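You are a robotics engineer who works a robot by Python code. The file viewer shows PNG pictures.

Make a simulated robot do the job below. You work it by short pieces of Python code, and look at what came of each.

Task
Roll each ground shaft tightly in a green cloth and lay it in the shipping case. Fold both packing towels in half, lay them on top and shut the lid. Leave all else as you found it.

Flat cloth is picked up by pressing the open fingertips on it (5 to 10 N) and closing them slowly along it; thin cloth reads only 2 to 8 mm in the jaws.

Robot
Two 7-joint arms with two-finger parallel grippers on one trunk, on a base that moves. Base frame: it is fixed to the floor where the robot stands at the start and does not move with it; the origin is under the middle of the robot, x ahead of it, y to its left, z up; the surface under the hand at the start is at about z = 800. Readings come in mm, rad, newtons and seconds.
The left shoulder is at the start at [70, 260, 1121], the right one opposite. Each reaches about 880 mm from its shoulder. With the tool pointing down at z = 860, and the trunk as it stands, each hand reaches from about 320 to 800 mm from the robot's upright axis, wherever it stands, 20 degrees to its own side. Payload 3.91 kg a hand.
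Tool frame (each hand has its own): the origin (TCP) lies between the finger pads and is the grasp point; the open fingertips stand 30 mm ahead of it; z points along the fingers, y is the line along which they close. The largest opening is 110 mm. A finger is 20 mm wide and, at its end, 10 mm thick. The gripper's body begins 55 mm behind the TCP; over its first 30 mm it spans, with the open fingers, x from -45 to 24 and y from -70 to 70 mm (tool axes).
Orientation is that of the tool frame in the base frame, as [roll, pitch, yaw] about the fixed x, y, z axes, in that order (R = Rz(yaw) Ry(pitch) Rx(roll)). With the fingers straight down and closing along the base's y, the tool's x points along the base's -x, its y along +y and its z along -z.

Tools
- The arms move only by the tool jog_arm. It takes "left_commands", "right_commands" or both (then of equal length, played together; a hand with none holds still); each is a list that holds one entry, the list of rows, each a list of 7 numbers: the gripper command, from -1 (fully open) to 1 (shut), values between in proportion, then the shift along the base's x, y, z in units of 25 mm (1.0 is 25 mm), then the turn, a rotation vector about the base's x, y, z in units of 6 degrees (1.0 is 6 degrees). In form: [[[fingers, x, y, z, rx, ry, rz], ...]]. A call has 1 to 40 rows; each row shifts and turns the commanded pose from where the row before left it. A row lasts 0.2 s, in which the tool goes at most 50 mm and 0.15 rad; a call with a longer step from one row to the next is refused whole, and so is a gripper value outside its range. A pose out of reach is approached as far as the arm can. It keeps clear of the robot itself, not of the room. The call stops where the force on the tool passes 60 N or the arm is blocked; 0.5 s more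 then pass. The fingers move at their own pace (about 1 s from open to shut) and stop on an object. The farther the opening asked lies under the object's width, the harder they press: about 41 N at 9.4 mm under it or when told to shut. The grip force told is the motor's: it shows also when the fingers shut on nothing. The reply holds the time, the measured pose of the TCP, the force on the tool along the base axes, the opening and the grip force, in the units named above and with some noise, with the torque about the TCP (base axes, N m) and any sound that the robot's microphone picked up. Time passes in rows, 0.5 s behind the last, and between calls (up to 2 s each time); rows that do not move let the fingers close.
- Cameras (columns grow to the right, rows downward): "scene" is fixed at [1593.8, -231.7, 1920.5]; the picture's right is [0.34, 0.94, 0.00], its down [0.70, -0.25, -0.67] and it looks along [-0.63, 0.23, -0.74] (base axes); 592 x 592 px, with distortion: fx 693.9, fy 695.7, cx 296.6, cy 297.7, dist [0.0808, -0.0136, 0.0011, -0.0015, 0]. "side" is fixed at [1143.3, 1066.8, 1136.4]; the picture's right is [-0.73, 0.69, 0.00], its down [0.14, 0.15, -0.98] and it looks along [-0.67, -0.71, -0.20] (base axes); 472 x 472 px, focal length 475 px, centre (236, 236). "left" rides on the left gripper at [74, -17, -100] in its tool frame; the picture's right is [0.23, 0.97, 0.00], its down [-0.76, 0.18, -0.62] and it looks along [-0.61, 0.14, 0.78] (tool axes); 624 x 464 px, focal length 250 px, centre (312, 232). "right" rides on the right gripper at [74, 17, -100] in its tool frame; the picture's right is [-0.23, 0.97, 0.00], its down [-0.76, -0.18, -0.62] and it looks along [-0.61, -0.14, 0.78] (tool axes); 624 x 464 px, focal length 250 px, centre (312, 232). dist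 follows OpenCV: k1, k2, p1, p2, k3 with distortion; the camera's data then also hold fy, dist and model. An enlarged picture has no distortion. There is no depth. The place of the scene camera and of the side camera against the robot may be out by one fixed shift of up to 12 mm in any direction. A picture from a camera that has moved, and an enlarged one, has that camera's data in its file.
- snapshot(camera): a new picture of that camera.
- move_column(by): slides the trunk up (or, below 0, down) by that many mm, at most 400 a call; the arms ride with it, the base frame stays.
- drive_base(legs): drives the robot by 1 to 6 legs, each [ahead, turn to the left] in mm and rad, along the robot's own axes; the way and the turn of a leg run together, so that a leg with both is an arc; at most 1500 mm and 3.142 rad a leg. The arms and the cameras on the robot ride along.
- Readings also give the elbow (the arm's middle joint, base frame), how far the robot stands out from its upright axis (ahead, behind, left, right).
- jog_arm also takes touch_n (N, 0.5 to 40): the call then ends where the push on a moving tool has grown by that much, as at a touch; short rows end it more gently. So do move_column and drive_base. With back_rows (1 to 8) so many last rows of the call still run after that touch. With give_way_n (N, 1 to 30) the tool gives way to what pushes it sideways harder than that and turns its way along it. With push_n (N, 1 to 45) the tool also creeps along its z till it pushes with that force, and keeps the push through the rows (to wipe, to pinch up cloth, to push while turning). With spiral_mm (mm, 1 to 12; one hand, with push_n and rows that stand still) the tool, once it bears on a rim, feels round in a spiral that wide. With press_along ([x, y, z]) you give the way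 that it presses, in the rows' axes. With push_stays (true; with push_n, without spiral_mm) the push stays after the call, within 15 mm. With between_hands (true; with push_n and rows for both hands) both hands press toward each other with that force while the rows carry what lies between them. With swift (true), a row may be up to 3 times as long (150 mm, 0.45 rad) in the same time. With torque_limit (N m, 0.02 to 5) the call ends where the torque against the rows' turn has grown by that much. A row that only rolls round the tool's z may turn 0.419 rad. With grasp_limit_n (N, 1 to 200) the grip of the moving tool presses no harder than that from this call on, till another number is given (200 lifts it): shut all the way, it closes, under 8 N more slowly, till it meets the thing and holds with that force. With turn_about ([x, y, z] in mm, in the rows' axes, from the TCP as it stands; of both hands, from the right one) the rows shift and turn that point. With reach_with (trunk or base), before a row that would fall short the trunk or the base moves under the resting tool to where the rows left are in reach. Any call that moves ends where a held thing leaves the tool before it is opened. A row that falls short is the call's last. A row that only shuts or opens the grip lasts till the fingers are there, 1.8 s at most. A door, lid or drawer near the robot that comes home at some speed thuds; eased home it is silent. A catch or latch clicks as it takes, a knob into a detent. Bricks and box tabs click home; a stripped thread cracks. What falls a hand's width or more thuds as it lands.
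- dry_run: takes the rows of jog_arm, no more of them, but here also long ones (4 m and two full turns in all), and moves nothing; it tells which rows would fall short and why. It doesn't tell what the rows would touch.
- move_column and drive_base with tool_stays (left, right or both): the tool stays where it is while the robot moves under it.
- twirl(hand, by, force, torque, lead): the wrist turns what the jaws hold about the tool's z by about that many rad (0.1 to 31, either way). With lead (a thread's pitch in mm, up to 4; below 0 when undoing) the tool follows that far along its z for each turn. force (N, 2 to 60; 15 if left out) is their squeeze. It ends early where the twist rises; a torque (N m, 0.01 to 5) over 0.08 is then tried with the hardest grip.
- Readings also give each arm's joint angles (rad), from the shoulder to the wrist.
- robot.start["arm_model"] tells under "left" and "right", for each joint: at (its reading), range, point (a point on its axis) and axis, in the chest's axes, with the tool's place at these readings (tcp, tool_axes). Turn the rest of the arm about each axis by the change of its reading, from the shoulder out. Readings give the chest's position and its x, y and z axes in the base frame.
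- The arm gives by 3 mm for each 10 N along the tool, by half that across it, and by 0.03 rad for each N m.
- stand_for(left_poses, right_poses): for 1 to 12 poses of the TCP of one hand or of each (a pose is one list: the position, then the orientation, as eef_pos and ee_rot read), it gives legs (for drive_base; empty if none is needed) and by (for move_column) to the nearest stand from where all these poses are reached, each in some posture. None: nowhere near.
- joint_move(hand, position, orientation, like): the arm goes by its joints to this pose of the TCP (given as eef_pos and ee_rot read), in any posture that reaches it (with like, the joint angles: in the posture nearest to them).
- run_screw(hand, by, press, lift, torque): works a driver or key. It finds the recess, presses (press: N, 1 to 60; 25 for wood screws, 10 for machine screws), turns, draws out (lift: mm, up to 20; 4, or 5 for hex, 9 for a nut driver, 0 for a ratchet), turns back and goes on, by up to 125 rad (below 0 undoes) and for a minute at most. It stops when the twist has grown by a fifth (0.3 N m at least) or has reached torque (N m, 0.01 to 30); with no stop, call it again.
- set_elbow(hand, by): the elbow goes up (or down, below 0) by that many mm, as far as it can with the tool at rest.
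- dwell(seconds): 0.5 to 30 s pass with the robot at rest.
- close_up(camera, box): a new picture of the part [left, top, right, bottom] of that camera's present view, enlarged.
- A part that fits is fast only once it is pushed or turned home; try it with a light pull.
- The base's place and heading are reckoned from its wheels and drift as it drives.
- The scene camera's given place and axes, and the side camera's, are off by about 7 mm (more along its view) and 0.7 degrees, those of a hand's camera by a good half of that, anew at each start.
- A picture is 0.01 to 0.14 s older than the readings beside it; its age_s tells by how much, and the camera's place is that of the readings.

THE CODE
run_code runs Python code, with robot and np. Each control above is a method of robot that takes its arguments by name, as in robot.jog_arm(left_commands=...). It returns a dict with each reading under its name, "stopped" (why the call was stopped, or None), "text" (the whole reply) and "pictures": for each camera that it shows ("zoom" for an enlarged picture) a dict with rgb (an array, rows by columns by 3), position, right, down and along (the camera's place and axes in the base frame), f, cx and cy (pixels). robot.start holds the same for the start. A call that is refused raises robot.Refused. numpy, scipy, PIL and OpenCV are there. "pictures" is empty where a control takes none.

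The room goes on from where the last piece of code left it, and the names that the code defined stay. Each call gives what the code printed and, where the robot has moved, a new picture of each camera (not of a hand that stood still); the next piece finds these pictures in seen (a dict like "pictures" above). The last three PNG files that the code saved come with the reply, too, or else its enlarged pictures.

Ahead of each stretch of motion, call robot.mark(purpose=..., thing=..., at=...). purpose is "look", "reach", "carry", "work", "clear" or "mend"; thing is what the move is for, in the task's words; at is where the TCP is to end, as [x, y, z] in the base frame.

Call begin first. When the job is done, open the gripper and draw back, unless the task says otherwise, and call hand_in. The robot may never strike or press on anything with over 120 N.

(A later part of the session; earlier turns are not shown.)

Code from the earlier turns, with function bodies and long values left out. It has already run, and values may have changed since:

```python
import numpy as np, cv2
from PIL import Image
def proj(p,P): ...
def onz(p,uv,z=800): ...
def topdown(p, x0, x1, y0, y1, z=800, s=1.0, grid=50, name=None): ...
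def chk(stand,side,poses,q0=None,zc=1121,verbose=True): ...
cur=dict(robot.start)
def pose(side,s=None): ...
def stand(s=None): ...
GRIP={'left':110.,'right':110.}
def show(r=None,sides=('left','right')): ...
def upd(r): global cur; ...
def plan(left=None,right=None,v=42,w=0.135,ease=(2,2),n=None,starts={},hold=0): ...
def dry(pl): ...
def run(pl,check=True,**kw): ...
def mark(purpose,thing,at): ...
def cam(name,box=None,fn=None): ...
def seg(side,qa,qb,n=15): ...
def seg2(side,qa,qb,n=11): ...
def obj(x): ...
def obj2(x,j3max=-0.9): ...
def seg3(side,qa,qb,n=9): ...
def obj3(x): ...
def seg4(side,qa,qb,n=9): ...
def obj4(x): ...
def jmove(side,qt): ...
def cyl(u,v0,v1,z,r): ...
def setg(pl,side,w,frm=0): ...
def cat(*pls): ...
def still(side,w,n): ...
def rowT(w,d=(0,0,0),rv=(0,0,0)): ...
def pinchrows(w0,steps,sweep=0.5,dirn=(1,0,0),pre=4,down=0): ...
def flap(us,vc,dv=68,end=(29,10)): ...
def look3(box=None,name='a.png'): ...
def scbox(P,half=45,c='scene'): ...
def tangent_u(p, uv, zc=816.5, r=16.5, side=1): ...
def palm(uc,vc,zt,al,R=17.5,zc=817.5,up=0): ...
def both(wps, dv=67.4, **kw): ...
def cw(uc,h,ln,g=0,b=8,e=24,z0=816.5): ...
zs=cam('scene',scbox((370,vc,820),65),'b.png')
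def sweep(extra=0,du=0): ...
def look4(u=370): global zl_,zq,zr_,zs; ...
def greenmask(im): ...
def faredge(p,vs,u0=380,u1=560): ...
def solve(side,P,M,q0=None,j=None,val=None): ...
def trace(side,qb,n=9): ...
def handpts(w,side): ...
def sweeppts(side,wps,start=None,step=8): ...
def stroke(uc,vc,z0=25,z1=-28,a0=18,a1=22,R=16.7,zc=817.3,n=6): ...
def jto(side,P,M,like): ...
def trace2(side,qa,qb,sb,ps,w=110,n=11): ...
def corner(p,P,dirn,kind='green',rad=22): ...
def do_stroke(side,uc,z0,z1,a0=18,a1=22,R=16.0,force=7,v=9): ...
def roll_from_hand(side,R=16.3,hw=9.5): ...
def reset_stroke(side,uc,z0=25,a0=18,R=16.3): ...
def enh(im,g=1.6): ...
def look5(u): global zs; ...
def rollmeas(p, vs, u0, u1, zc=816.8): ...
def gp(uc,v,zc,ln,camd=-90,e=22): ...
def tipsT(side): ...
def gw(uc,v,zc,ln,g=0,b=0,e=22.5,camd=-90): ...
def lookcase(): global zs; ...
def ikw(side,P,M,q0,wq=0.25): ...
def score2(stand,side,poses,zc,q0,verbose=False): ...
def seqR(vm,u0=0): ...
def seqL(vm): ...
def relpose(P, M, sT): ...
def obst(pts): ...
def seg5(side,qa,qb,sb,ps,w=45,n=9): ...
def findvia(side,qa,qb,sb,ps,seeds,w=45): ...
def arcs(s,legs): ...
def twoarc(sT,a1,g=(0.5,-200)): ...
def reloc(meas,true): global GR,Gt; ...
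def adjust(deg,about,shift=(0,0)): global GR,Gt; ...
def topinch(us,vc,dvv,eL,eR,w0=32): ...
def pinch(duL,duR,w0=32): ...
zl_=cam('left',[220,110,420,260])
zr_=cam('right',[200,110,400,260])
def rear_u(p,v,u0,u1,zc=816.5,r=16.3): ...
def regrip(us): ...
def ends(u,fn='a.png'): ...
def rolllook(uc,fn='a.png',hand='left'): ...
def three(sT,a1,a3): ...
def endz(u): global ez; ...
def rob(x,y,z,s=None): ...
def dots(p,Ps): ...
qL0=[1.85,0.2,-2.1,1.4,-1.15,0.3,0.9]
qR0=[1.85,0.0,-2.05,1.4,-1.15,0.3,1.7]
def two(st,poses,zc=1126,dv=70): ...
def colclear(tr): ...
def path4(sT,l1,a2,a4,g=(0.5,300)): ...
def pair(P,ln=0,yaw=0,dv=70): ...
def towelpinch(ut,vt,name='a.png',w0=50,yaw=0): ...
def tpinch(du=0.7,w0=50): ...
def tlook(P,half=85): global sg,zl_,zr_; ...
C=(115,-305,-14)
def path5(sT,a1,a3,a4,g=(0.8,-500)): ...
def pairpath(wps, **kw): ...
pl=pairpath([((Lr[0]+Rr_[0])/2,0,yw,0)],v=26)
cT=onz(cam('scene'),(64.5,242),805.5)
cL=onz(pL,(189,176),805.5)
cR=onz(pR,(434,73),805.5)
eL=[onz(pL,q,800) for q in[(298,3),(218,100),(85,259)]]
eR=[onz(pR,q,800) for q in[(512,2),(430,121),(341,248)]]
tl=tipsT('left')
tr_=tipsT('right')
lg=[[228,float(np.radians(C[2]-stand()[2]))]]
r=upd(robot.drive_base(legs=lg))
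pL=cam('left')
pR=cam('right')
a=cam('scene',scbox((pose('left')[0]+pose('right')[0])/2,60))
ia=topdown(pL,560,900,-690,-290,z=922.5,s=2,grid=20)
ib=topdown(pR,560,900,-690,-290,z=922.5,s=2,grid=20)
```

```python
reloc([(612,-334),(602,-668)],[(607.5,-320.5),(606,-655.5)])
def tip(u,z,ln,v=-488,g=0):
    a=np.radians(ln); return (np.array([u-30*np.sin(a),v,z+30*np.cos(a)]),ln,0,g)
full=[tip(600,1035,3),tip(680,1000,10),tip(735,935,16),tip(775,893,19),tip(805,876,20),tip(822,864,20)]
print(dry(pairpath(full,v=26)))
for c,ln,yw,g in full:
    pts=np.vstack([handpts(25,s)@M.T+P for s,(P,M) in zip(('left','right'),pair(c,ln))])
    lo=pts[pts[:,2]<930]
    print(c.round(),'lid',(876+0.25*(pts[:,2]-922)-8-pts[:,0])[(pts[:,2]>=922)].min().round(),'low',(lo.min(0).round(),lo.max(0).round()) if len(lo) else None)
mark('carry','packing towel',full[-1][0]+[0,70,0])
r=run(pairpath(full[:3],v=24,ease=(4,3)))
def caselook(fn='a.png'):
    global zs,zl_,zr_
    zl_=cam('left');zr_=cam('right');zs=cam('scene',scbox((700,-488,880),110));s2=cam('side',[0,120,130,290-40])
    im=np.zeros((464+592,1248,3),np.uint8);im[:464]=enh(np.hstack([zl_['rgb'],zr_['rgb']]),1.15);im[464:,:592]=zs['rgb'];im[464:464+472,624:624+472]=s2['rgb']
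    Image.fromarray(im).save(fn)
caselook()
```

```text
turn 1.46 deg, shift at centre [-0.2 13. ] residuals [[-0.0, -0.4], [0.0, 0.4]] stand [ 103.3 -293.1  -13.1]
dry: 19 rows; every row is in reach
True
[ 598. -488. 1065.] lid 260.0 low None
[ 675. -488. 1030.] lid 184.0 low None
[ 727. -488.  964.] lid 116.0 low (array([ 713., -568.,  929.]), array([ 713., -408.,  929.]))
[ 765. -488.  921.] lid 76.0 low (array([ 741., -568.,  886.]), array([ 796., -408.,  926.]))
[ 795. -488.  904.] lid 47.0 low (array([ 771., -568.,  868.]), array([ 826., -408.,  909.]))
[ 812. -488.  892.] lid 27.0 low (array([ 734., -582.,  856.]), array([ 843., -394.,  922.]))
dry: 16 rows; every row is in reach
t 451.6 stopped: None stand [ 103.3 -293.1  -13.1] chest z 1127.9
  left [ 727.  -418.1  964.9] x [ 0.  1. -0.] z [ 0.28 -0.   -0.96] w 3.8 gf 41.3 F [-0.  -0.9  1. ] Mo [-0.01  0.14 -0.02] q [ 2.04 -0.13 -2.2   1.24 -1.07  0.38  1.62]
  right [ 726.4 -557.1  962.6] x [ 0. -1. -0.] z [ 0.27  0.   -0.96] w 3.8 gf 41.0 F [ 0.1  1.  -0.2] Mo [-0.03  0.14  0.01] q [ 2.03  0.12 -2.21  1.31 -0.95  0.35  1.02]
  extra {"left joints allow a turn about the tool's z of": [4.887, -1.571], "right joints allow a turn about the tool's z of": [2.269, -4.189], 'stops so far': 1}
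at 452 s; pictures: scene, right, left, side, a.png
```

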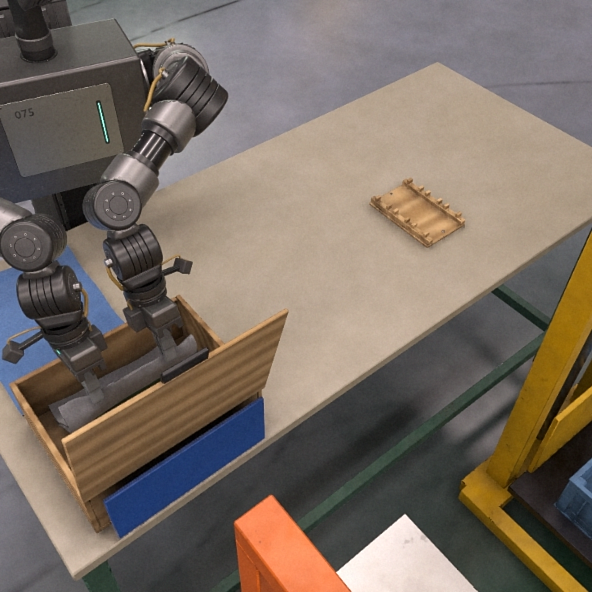

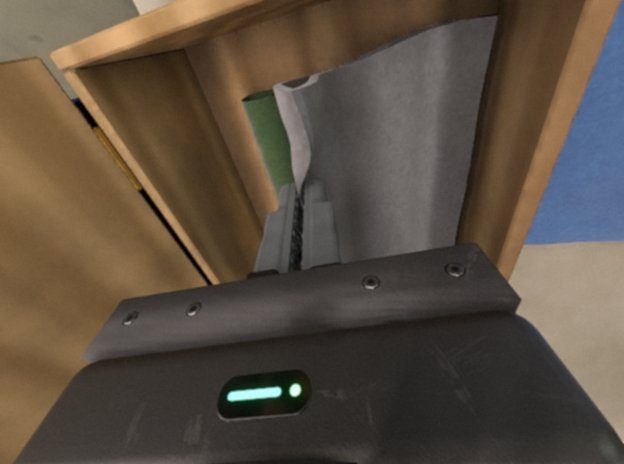

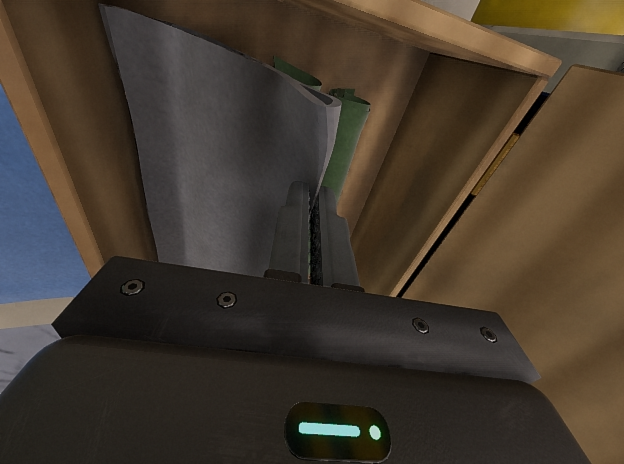

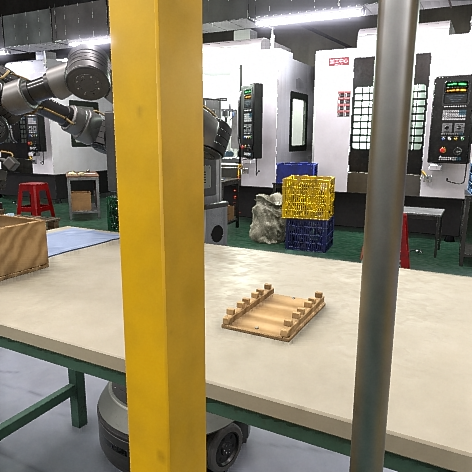

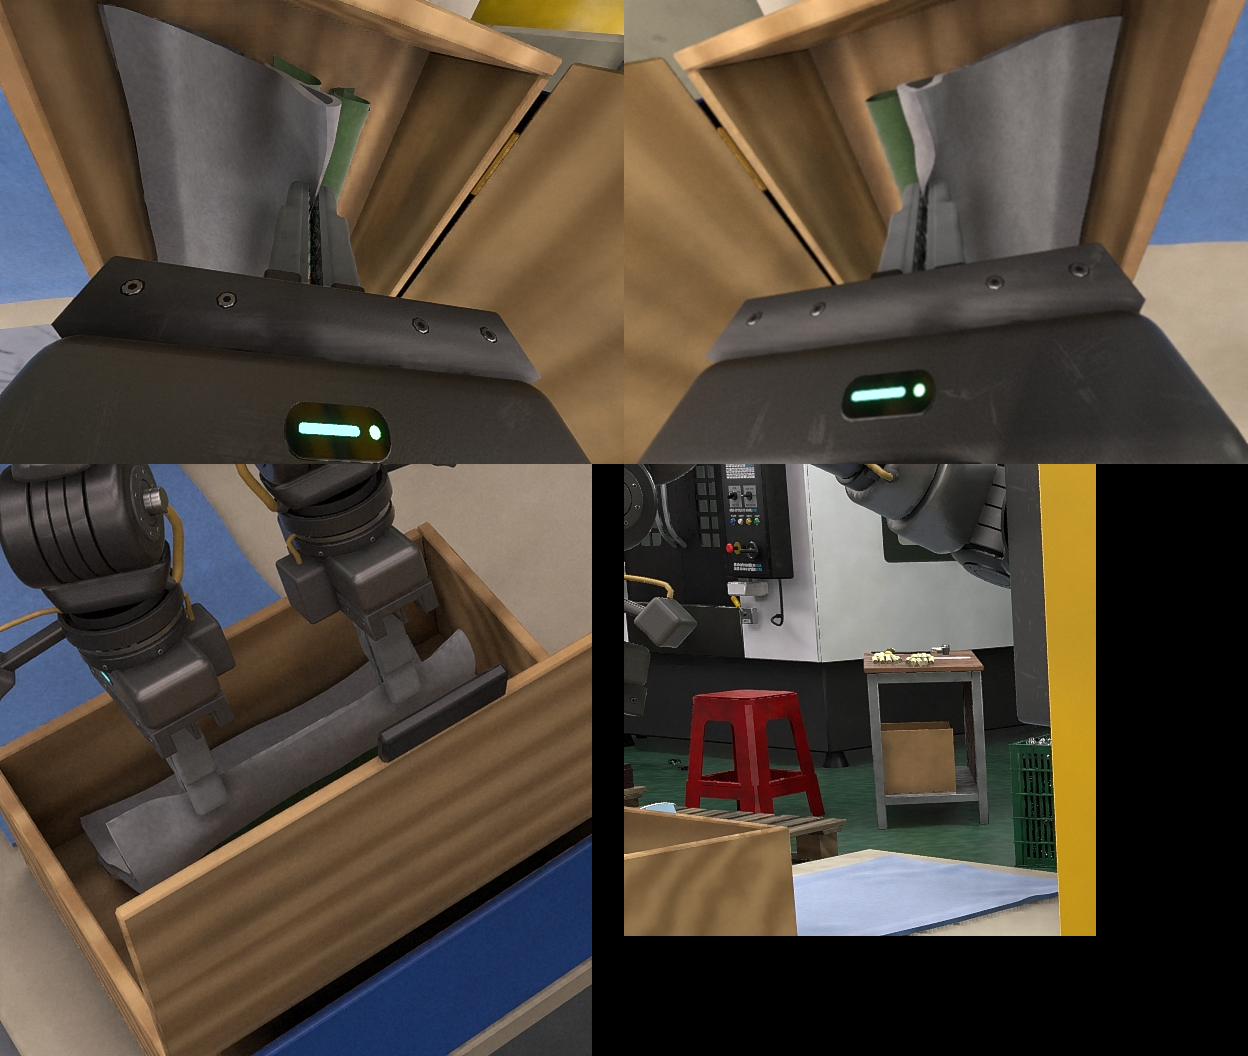

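```python
r=run(pairpath([tip(775,900,19),tip(805,879,20),tip(822,866,20)],v=14,ease=(2,3)))
caselook()
pL=cam('left');pR=cam('right')
ia=topdown(pL,590,890,-500,-300,z=857,s=2.5,grid=20);ib=topdown(pR,590,890,-680,-480,z=857,s=2.5,grid=20)
Image.fromarray(enh(np.hstack([ia,ib]),1.3)).save('b.png')
```

```text
dry: 11 rows; every row is in reach
t 454.6 stopped: None stand [ 103.3 -293.1  -13.1] chest z 1127.1
  left [ 811.1 -418.3  896. ] x [ 0.  1. -0.] z [ 0.35 -0.   -0.94] w 3.8 gf 41.1 F [-0.2 -1.   0.7] Mo [ 0.01  0.17 -0.02] q [ 1.76 -0.21 -2.19  0.72 -1.12  0.28  1.26]
  right [ 810.8 -557.1  894.4] x [ 0. -1.  0.] z [ 0.34 -0.   -0.94] w 3.8 gf 41.4 F [-0.3  0.9  0. ] Mo [-0.02  0.1   0.  ] q [ 1.76 -0.05 -2.22  0.76 -0.92  0.38  0.77]
  extra {"left joints allow a turn about the tool's z of": [4.538, -2.269], "right joints allow a turn about the tool's z of": [2.967, -4.014], 'stops so far': 1}
at 455 s; pictures: scene, right, left, side, a.png, b.png
```

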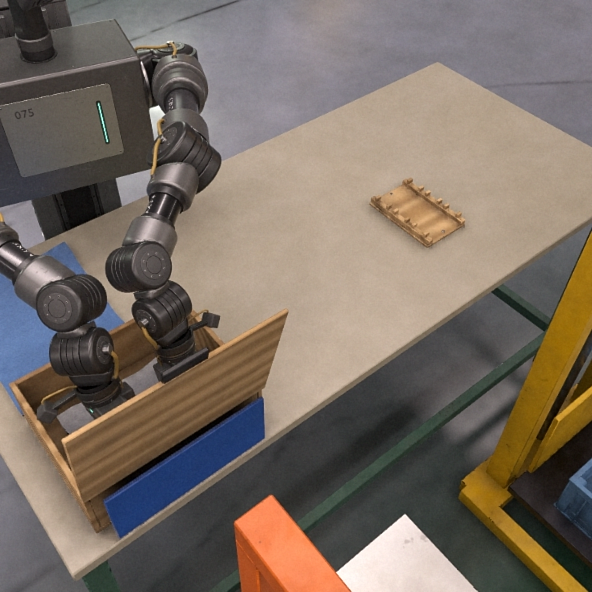

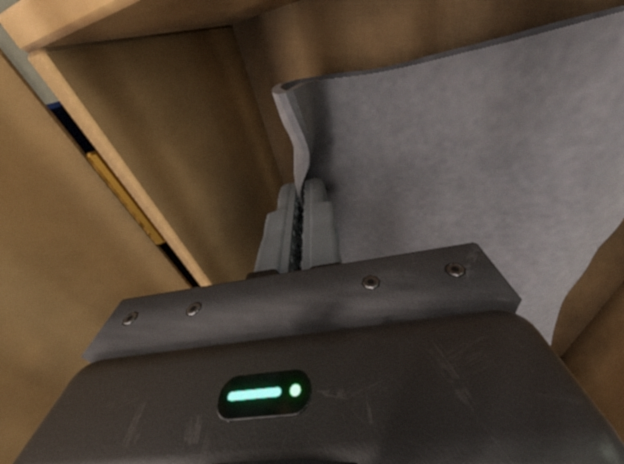

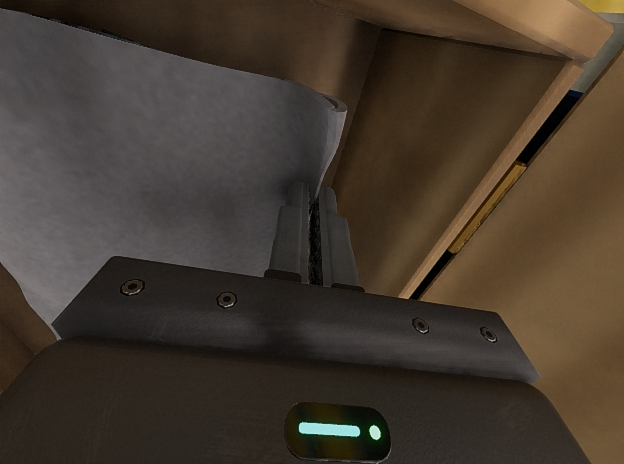

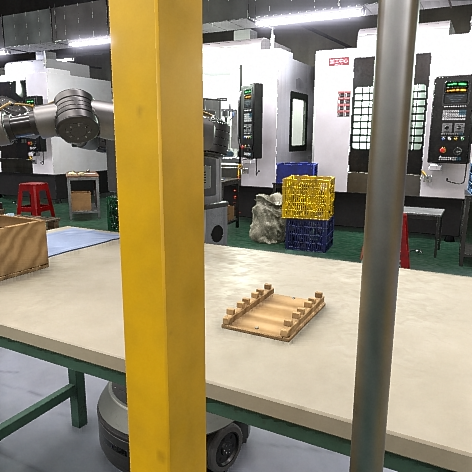

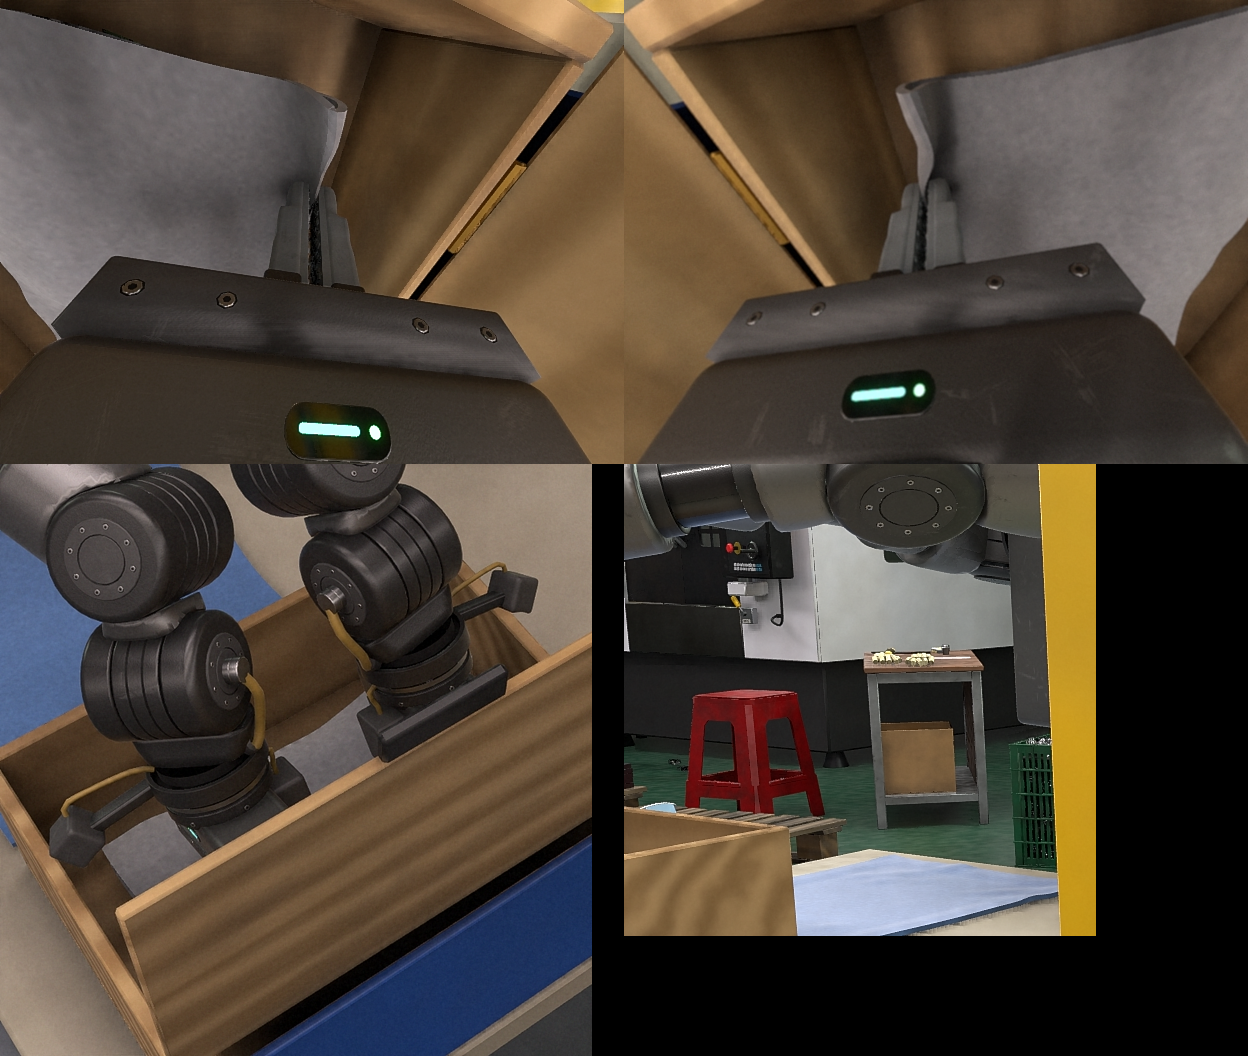

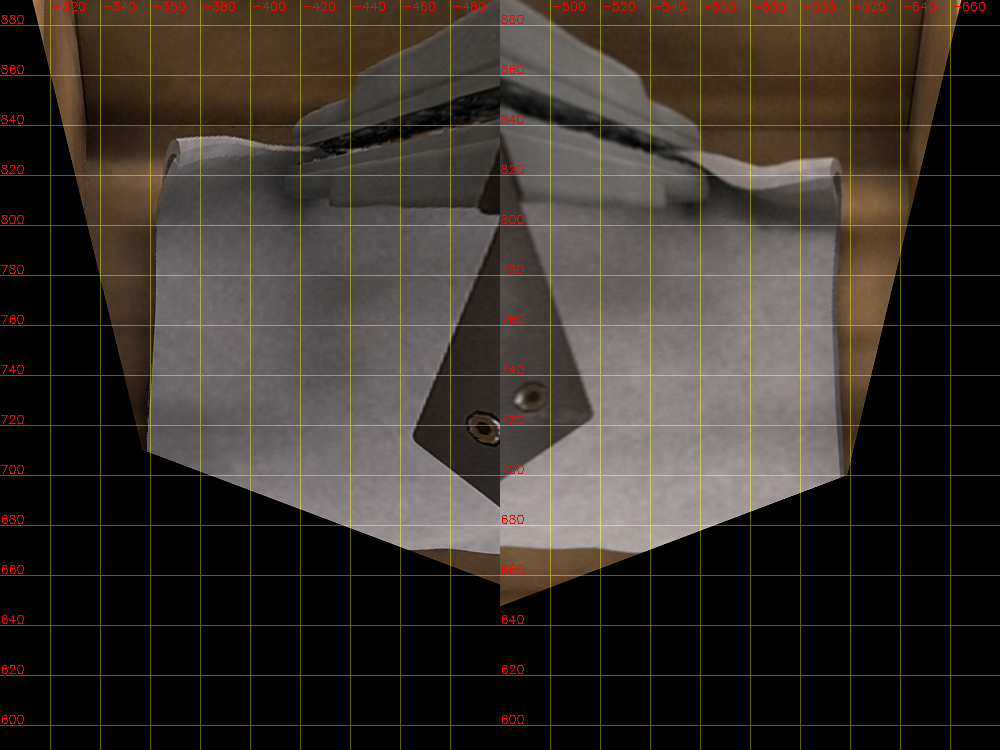

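```python
def towelrelease(endtip):
    rel=[rowT(14,(1,0,-1)),rowT(26,(2,0,0)),rowT(26,(2,0,2))]
    PL,ML=pose('left');PR,MR=pose('right');d=np.array([5,0,1.])
    GRIP['left']=GRIP['right']=26
    L_,R_=pair(endtip[0],endtip[1])
    pl=plan(left=[(PL+d+[1,0,28],ML,26,14),(L_[0],L_[1],50)],right=[(PR+d+[1,0,28],MR,26,14),(R_[0],R_[1],50)],starts={'left':(PL+d,ML),'right':(PR+d,MR)},v=26,ease=(3,3))
    for k in pl: pl[k][0]=rel+pl[k][0]
    mark('clear','packing towel',L_[0])
    return run(pl)
r=towelrelease(tip(745,990,10))
caselook()
pL=cam('left');pR=cam('right')
ia=topdown(pL,590,890,-660,-310,z=857,s=2.2,grid=20);ib=topdown(pR,590,890,-660,-310,z=857,s=2.2,grid=20)
Image.fromarray(enh(np.hstack([ia,ib]),1.3)).save('b.png')
```

```text
dry: 12 rows; every row is in reach
t 457.4 stopped: None stand [ 103.3 -293.1  -13.1] chest z 1127.2
  left [ 740.1 -418.  1019.9] x [-0.  1.  0.] z [ 0.17  0.   -0.99] w 49.9 gf 0.0 F [-0.2 -0.   1.1] Mo [ 0.    0.   -0.02] q [ 2.04 -0.19 -2.14  0.9  -1.29  0.61  1.31]
  right [ 740.  -558.  1019.6] x [ 0. -1. -0.] z [ 0.18  0.   -0.98] w 49.0 gf 0.0 F [ 0.2  0.2 -0.1] Mo [-0.04  0.01  0.  ] q [ 2.01  0.01 -2.1   0.94 -1.26  0.55  0.71]
  extra {"left joints allow a turn about the tool's z of": [4.712, -0.175], "right joints allow a turn about the tool's z of": [2.443, -4.014], 'stops so far': 1}
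at 457 s; pictures: scene, right, left, side, a.png, b.png
```

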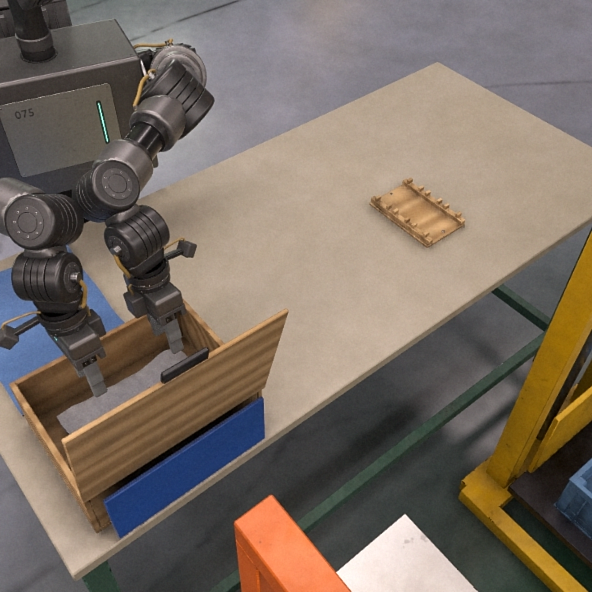

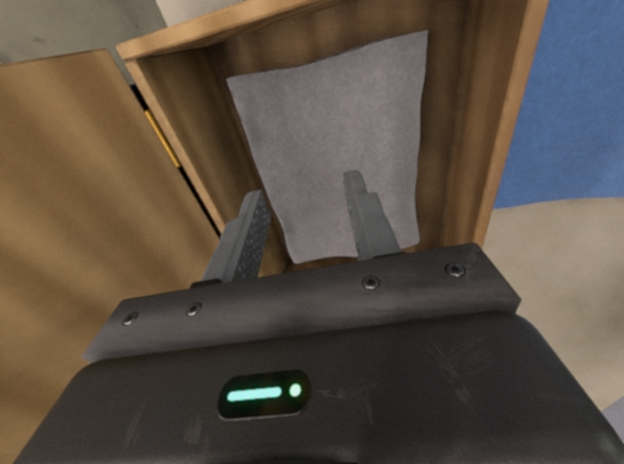

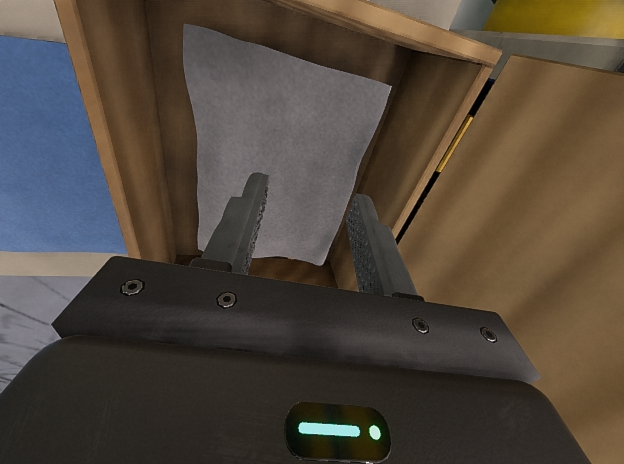

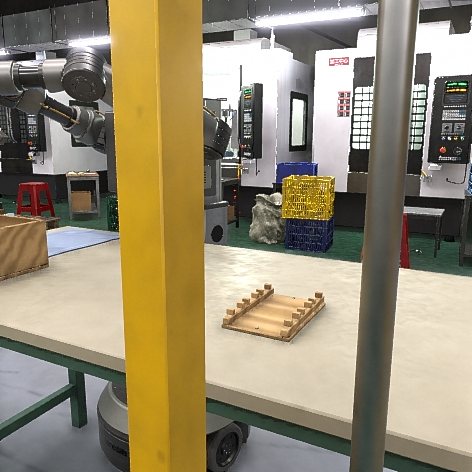

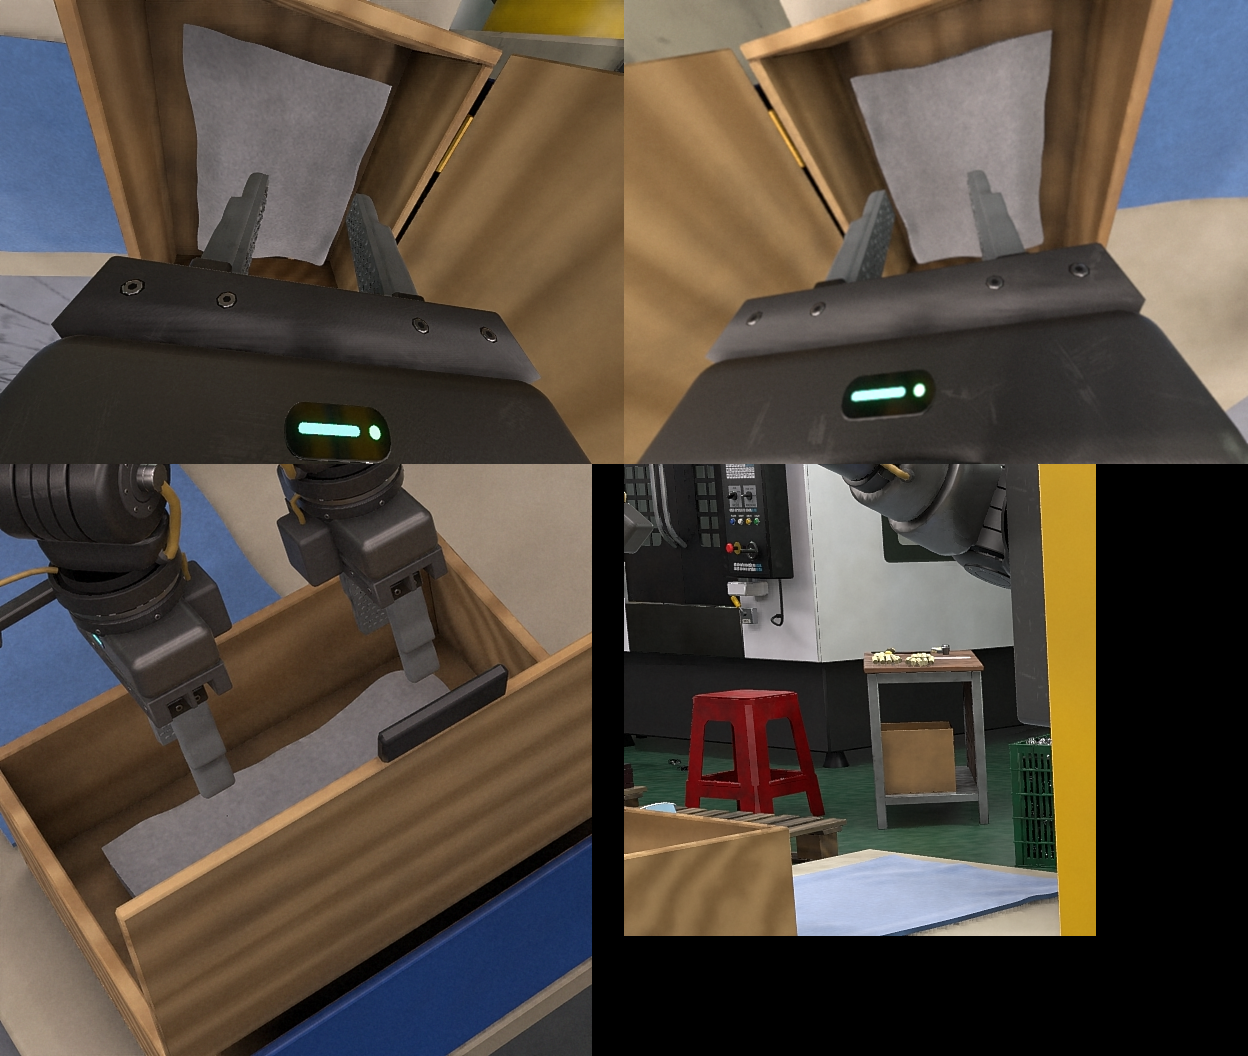

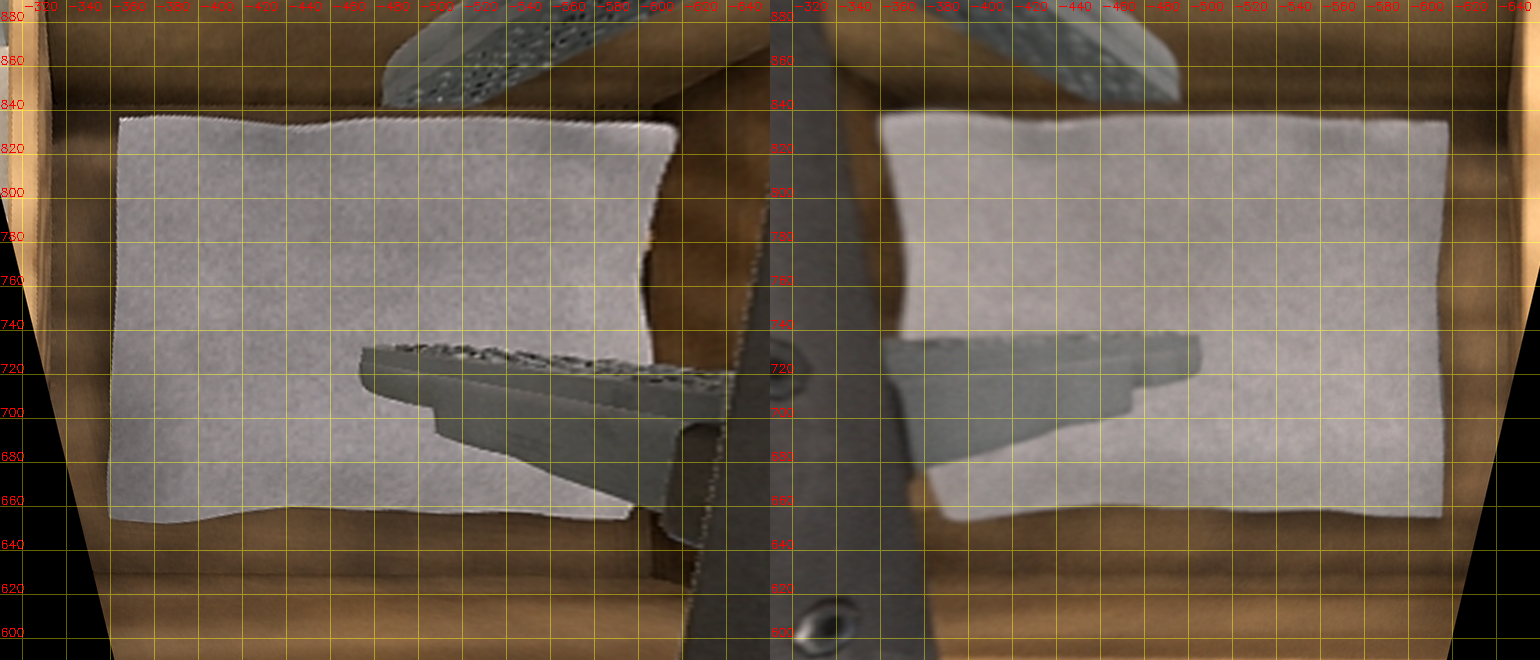

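```python
import inspect
print(stand(), pose('left'), pose('right'))
```

```text
[ 103.33178895 -293.09014271  -13.12975379] (array([ 740.14185312, -418.01024585, 1019.9       ]), array([[-0.00204623,  0.98565223,  0.16877647],
       [ 0.99999591,  0.00167932,  0.00231667],
       [ 0.002     ,  0.16878052, -0.98565163]])) (array([ 740.03188618, -557.99434462, 1019.6       ]), array([[ 0.00363889, -0.98444148,  0.17567508],
       [-0.99999338, -0.00358229,  0.00063927],
       [-0.        , -0.17567624, -0.984448  ]]))
at 457 s; pictures: none, as the robot has not moved
```

```python
s=cam('scene');sd=cam('side')
Image.fromarray(np.hstack([s['rgb'],np.pad(sd['rgb'],((0,120),(0,0),(0,0)))])).save('a.png')
z=cam('scene',scbox((400,-520,800),130))
topdown(z,150,650,-720,-320,z=805.5,s=1.6,name='b.png')
print(cur['text'])
for st in [(-40,-260,-13),(-20,-264,-13),(0,-269,-13),(-60,-255,-13),(-80,-250,-13),(103,-293,-13)]:
    print(st,[two(st,[((401,-520,z),0)]) for z in (835,965,1075)], two(st,[((490,-500,1075),0)]), two(st,[((590,-500,1020),5)]))
```

```text
time: 457.4
left_eef_pos: [841.9, -148.7, 1019.9]
left_ee_rot: [2.972, -0.002, 1.913]
left_wrist_force: [-0.2, -0.1, 1.1]
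left_moment: [0.0, 0.0, -0.02]
left_width: 49.9
left_finger_force: 0.0
left_joint angles: [2.04, -0.194, -2.145, 0.895, -1.292, 0.606, 1.307]
left_elbow: [584.0, -41.0, 1278.0]
right_eef_pos: [888.5, -280.7, 1019.6]
right_ee_rot: [-2.965, 0.0, -1.227]
right_wrist_force: [0.1, 0.3, -0.1]
right_moment: [-0.04, 0.0, 0.0]
right_width: 49.0
right_finger_force: 0.0
right_joint angles: [2.012, 0.014, -2.105, 0.939, -1.257, 0.552, 0.712]
right_elbow: [643.0, -438.0, 1275.0]
left joints allow a turn about the tool's z of: [4.712, -0.175]
right joints allow a turn about the tool's z of: [2.443, -4.014]
trunk travel left (down, up): [-637.0, 303.0]
robot x, y, heading: [199.9, -243.4, 0.111]
stands out: [730.0, 280.0, 330.0, 330.0]
chest position: [200.2, -246.3, 1127.2]
chest axes: [[0.994, 0.1091, 0.0], [-0.1091, 0.994, -0.0001], [0.0, 0.0001, 1.0]]
stops so far: 1
(-40, -260, -13) [(np.float64(0.13), np.float64(0.35)), (np.float64(0.15), np.float64(0.33)), (np.float64(0.14), np.float64(0.29))] (np.float64(0.11), np.float64(0.27)) (np.float64(-0.01), np.float64(0.19))
(-20, -264, -13) [(np.float64(0.14), np.float64(0.35)), (np.float64(0.16), np.float64(0.33)), (np.float64(0.17), np.float64(0.29))] (np.float64(0.16), np.float64(0.31)) (np.float64(0.05), np.float64(0.27))
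(0, -269, -13) [(np.float64(0.14), np.float64(0.35)), (np.float64(0.17), np.float64(0.33)), (np.float64(0.19), np.float64(0.29))] (np.float64(0.2), np.float64(0.31)) (np.float64(0.11), np.float64(0.32))
(-60, -255, -13) [(np.float64(0.12), np.float64(0.35)), (np.float64(0.13), np.float64(0.33)), (np.float64(0.11), np.float64(0.29))] (np.float64(0.06), np.float64(0.22)) (np.float64(-0.13), np.float64(0.02))
(-80, -250, -13) [(np.float64(0.1), np.float64(0.35)), (np.float64(0.11), np.float64(0.33)), (np.float64(0.07), np.float64(0.29))] (np.float64(0.02), np.float64(0.16)) (np.float64(-0.25), np.float64(-0.09))
(103, -293, -13) [(np.float64(0.08), np.float64(0.07)), (np.float64(0.15), np.float64(0.02)), (np.float64(0.23), np.float64(0.13))] (np.float64(0.31), np.float64(0.32)) (np.float64(0.29), np.float64(0.35))
at 457 s; pictures: a.png, b.png
```

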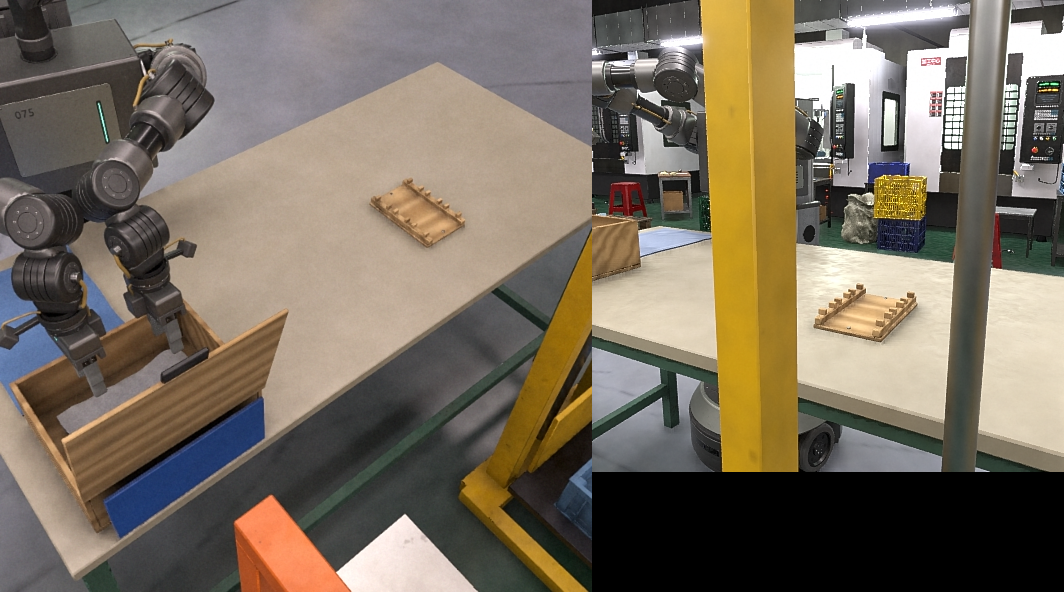

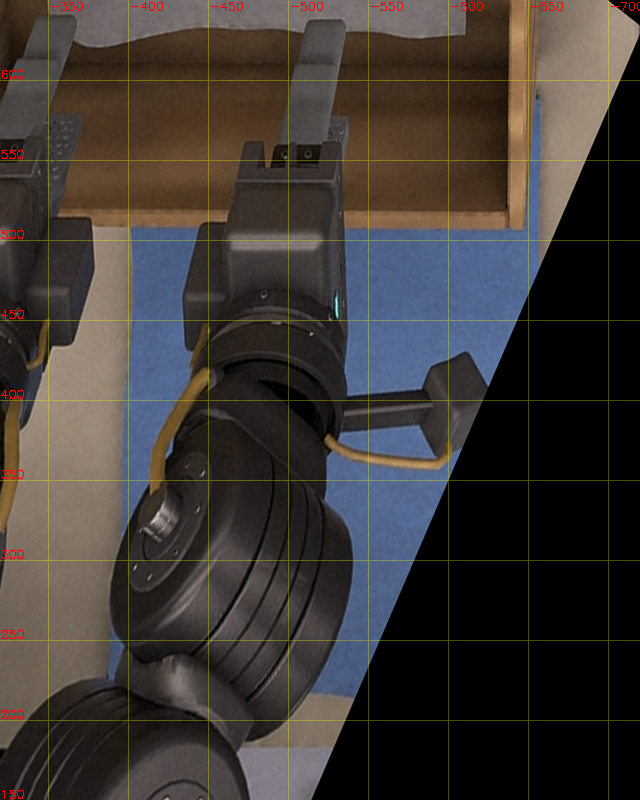

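```python
def catpl(*pls):
    out={}
    for k in pls[0]: out[k]=[sum([p[k][0] for p in pls],[])]
    return out
pl=pairpath([((560,-505,1015),3,0,50),((440,-518,985),0,0,50),((401,-520,920),0,0,50),((401,-520,836),0,0,50)],v=30)
dry(pl)
for st in [(103,-293,-13),(80,-288,-13),(60,-283,-13),(40,-279,-13),(20,-274,-13)]:
    print(st)
    for side,i,q0 in(('left',0,qL0),('right',1,qR0)):
        chk(st,side,[pair((401,-520,z))[i] for z in (1075,965,835)]+[pair(*tip(822,877,20)[:2])[i]],q0,1127)
```

```text
dry: 19 rows; every row is in reach
(103, -293, -13)
l [ 401. -450. 1075.] err 0 0.00 [ 2.4  -0.18 -1.66  1.86 -1.04  0.69  2.42] margin 0.23 elbow [ 453. -206. 1395.]
l [ 401. -450.  965.] err 0 0.00 [ 2.16 -0.25 -1.75  1.95 -1.04  0.41  2.49] margin 0.15 elbow [ 495. -244. 1322.]
l [ 401. -450.  835.] err 0 0.00 [ 1.81 -0.33 -1.89  1.89 -1.12  0.09  2.43] margin 0.07 elbow [ 529. -278. 1199.]
l [ 812. -418.  905.] err 0 0.00 [ 1.76 -0.24 -2.17  0.65 -1.15  0.3   1.21] margin 0.16 elbow [ 553. -247. 1178.]
r [ 401. -590. 1075.] err 0 0.00 [ 2.5   0.62 -1.92  2.39 -1.16  0.66  1.55] margin 0.13 elbow [ 267. -800. 1380.]
r [ 401. -590.  965.] err 0 0.00 [ 2.33  0.53 -2.17  2.49 -0.97  0.27  1.62] margin 0.02 elbow [ 326. -785. 1349.]
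r [ 401. -590.  835.] err 0 0.00 [ 1.87  0.51 -2.15  2.44 -1.09 -0.14  1.59] margin 0.08 elbow [ 400. -796. 1213.]
r [ 812. -558.  905.] err 0 0.00 [ 1.73 -0.03 -2.04  0.68 -1.07  0.28  0.61] margin 0.37 elbow [ 487. -608. 1173.]
(80, -288, -13)
l [ 401. -450. 1075.] err 0 0.00 [ 2.39 -0.18 -1.71  1.8  -1.05  0.71  2.34] margin 0.23 elbow [ 433. -202. 1392.]
l [ 401. -450.  965.] err 0 0.00 [ 2.15 -0.24 -1.79  1.89 -1.05  0.42  2.4 ] margin 0.16 elbow [ 477. -235. 1319.]
l [ 401. -450.  835.] err 0 0.00 [ 1.8  -0.3  -1.91  1.83 -1.12  0.11  2.35] margin 0.10 elbow [ 511. -265. 1199.]
l [ 812. -418.  905.] err 0 0.00 [ 1.74 -0.35 -2.55  0.47 -0.96  0.64  1.32] margin 0.02 elbow [ 514. -271. 1159.]
r [ 401. -590. 1075.] err 0 0.00 [ 2.49  0.59 -1.97  2.3  -1.17  0.65  1.46] margin 0.21 elbow [ 252. -788. 1381.]
r [ 401. -590.  965.] err 0 0.00 [ 2.23  0.57 -2.04  2.41 -1.11  0.3   1.55] margin 0.10 elbow [ 314. -796. 1319.]
r [ 401. -590.  835.] err 0 0.00 [ 1.86  0.53 -2.13  2.35 -1.11 -0.09  1.5 ] margin 0.16 elbow [ 373. -796. 1209.]
r [ 812. -558.  905.] err 0 0.00 [ 1.73 -0.15 -2.4   0.5  -0.87  0.61  0.75] margin 0.16 elbow [ 467. -564. 1162.]
(60, -283, -13)
l [ 401. -450. 1075.] err 0 0.00 [ 2.38 -0.18 -1.75  1.74 -1.06  0.72  2.26] margin 0.22 elbow [ 415. -199. 1389.]
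l [ 401. -450.  965.] err 0 0.00 [ 2.14 -0.23 -1.82  1.83 -1.05  0.44  2.33] margin 0.17 elbow [ 461. -228. 1316.]
l [ 401. -450.  835.] err 0 0.00 [ 1.8  -0.29 -1.92  1.77 -1.12  0.14  2.28] margin 0.11 elbow [ 495. -255. 1198.]
l [ 812. -418.  905.] err 11 0.03 [ 1.69 -0.36 -2.55  0.37 -0.97  0.65  1.25] margin 0.02 elbow [ 493. -269. 1144.]
r [ 401. -590. 1075.] err 0 0.00 [ 2.48  0.57 -2.02  2.23 -1.17  0.64  1.39] margin 0.29 elbow [ 240. -778. 1381.]
r [ 401. -590.  965.] err 0 0.00 [ 2.21  0.57 -2.06  2.33 -1.12  0.31  1.48] margin 0.18 elbow [ 298. -790. 1316.]
r [ 401. -590.  835.] err 0 0.00 [ 1.86  0.54 -2.12  2.28 -1.11 -0.06  1.43] margin 0.24 elbow [ 352. -793. 1207.]
r [ 812. -558.  905.] err 7 0.02 [ 1.67 -0.21 -2.55  0.33 -0.79  0.75  0.78] margin 0.02 elbow [ 449. -542. 1138.]
(40, -279, -13)
l [ 401. -450. 1075.] err 0 0.00 [ 2.37 -0.19 -1.8   1.68 -1.06  0.74  2.19] margin 0.21 elbow [ 397. -197. 1385.]
l [ 401. -450.  965.] err 0 0.00 [ 2.13 -0.23 -1.84  1.77 -1.06  0.46  2.26] margin 0.17 elbow [ 444. -223. 1313.]
l [ 401. -450.  835.] err 0 0.00 [ 1.8  -0.27 -1.93  1.71 -1.12  0.16  2.21] margin 0.13 elbow [ 478. -247. 1197.]
l [ 812. -418.  905.] err 22 0.06 [ 1.68 -0.34 -2.55  0.35 -0.94  0.63  1.25] margin 0.02 elbow [ 476. -261. 1141.]
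r [ 401. -590. 1075.] err 0 0.00 [ 2.46  0.54 -2.05  2.15 -1.17  0.63  1.32] margin 0.29 elbow [ 228. -767. 1381.]
r [ 401. -590.  965.] err 0 0.00 [ 2.2   0.55 -2.07  2.25 -1.13  0.32  1.41] margin 0.26 elbow [ 283. -783. 1313.]
r [ 401. -590.  835.] err 0 0.00 [ 1.85  0.53 -2.11  2.2  -1.11 -0.03  1.37] margin 0.31 elbow [ 333. -788. 1206.]
r [ 812. -558.  905.] err 20 0.05 [ 1.66 -0.2  -2.55  0.32 -0.75  0.74  0.79] margin 0.02 elbow [ 429. -541. 1135.]
(20, -274, -13)
l [ 401. -450. 1075.] err 0 0.00 [ 2.36 -0.2  -1.84  1.61 -1.07  0.76  2.12] margin 0.20 elbow [ 378. -197. 1381.]
l [ 401. -450.  965.] err 0 0.00 [ 2.12 -0.23 -1.87  1.7  -1.07  0.48  2.19] margin 0.17 elbow [ 426. -218. 1309.]
l [ 401. -450.  835.] err 0 0.00 [ 1.79 -0.27 -1.95  1.64 -1.12  0.18  2.14] margin 0.13 elbow [ 460. -240. 1195.]
l [ 812. -418.  905.] err 34 0.09 [ 1.67 -0.33 -2.55  0.34 -0.9   0.62  1.25] margin 0.02 elbow [ 459. -252. 1138.]
r [ 401. -590. 1075.] err 0 0.00 [ 2.45  0.52 -2.09  2.07 -1.18  0.64  1.25] margin 0.29 elbow [ 216. -755. 1381.]
r [ 401. -590.  965.] err 0 0.00 [ 2.19  0.54 -2.09  2.17 -1.13  0.34  1.34] margin 0.34 elbow [ 268. -774. 1311.]
r [ 401. -590.  835.] err 0 0.00 [ 1.85  0.53 -2.11  2.12 -1.11  0.01  1.3 ] margin 0.35 elbow [ 314. -782. 1205.]
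r [ 812. -558.  905.] err 33 0.08 [ 1.65 -0.19 -2.55  0.3  -0.72  0.73  0.8 ] margin 0.02 elbow [ 409. -540. 1131.]
at 457 s; pictures: scene, side
```

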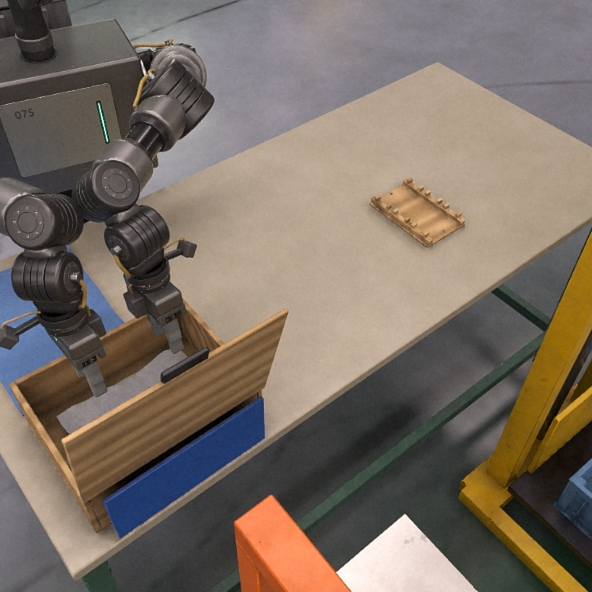

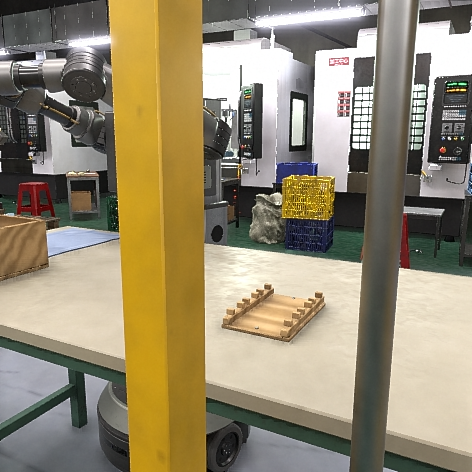

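```python
full=pairpath([((560,-505,1015),3,0,50),((440,-518,985),0,0,50),((401,-520,920),0,0,50),((401,-520,834),0,0,50)],v=30)
up=[rowT(0,(0,0,24))]*10
full={k:[v[0]+up] for k,v in full.items()}
dry(full)
pl=pairpath([((580,-503,1015),4,0,50),((460,-516,995),0.5,0,50),((401,-520,960),0,0,50)],v=32,ease=(3,4))
mark('reach','packing towel',(401,-450,960))
r=run(pl)
zl=cam('left');zr=cam('right')
a=topdown(zl,170,630,-700,-320,z=805.5,s=1.6);b=topdown(zr,170,630,-700,-320,z=805.5,s=1.6)
Image.fromarray(np.hstack([a,b])).save('a.png')
```

```text
dry: 29 rows; every row is in reach
dry: 15 rows; every row is in reach
t 460.9 stopped: None stand [ 103.3 -293.1  -13.1] chest z 1127.0
  left [ 400.7 -449.6  959.3] x [-0.  1.  0.] z [ 0.01  0.   -1.  ] w 49.9 gf 0.0 F [ 0.1 -0.1  0.8] Mo [ 0.01 -0.   -0.03] q [ 2.08 -0.24 -1.69  1.96 -1.15  0.36  2.48]
  right [ 401.  -590.2  959.8] x [-0. -1.  0.] z [ 0. -0. -1.] w 49.0 gf 0.1 F [ 0.3  0.1 -0.2] Mo [-0.02  0.02  0.01] q [ 2.16  0.59 -1.92  2.5  -1.18  0.28  1.66]
  extra {"left joints allow a turn about the tool's z of": [3.665, -0.524], "right joints allow a turn about the tool's z of": [1.396, -4.538], 'stops so far': 1}
at 461 s; pictures: scene, right, left, side, a.png
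```

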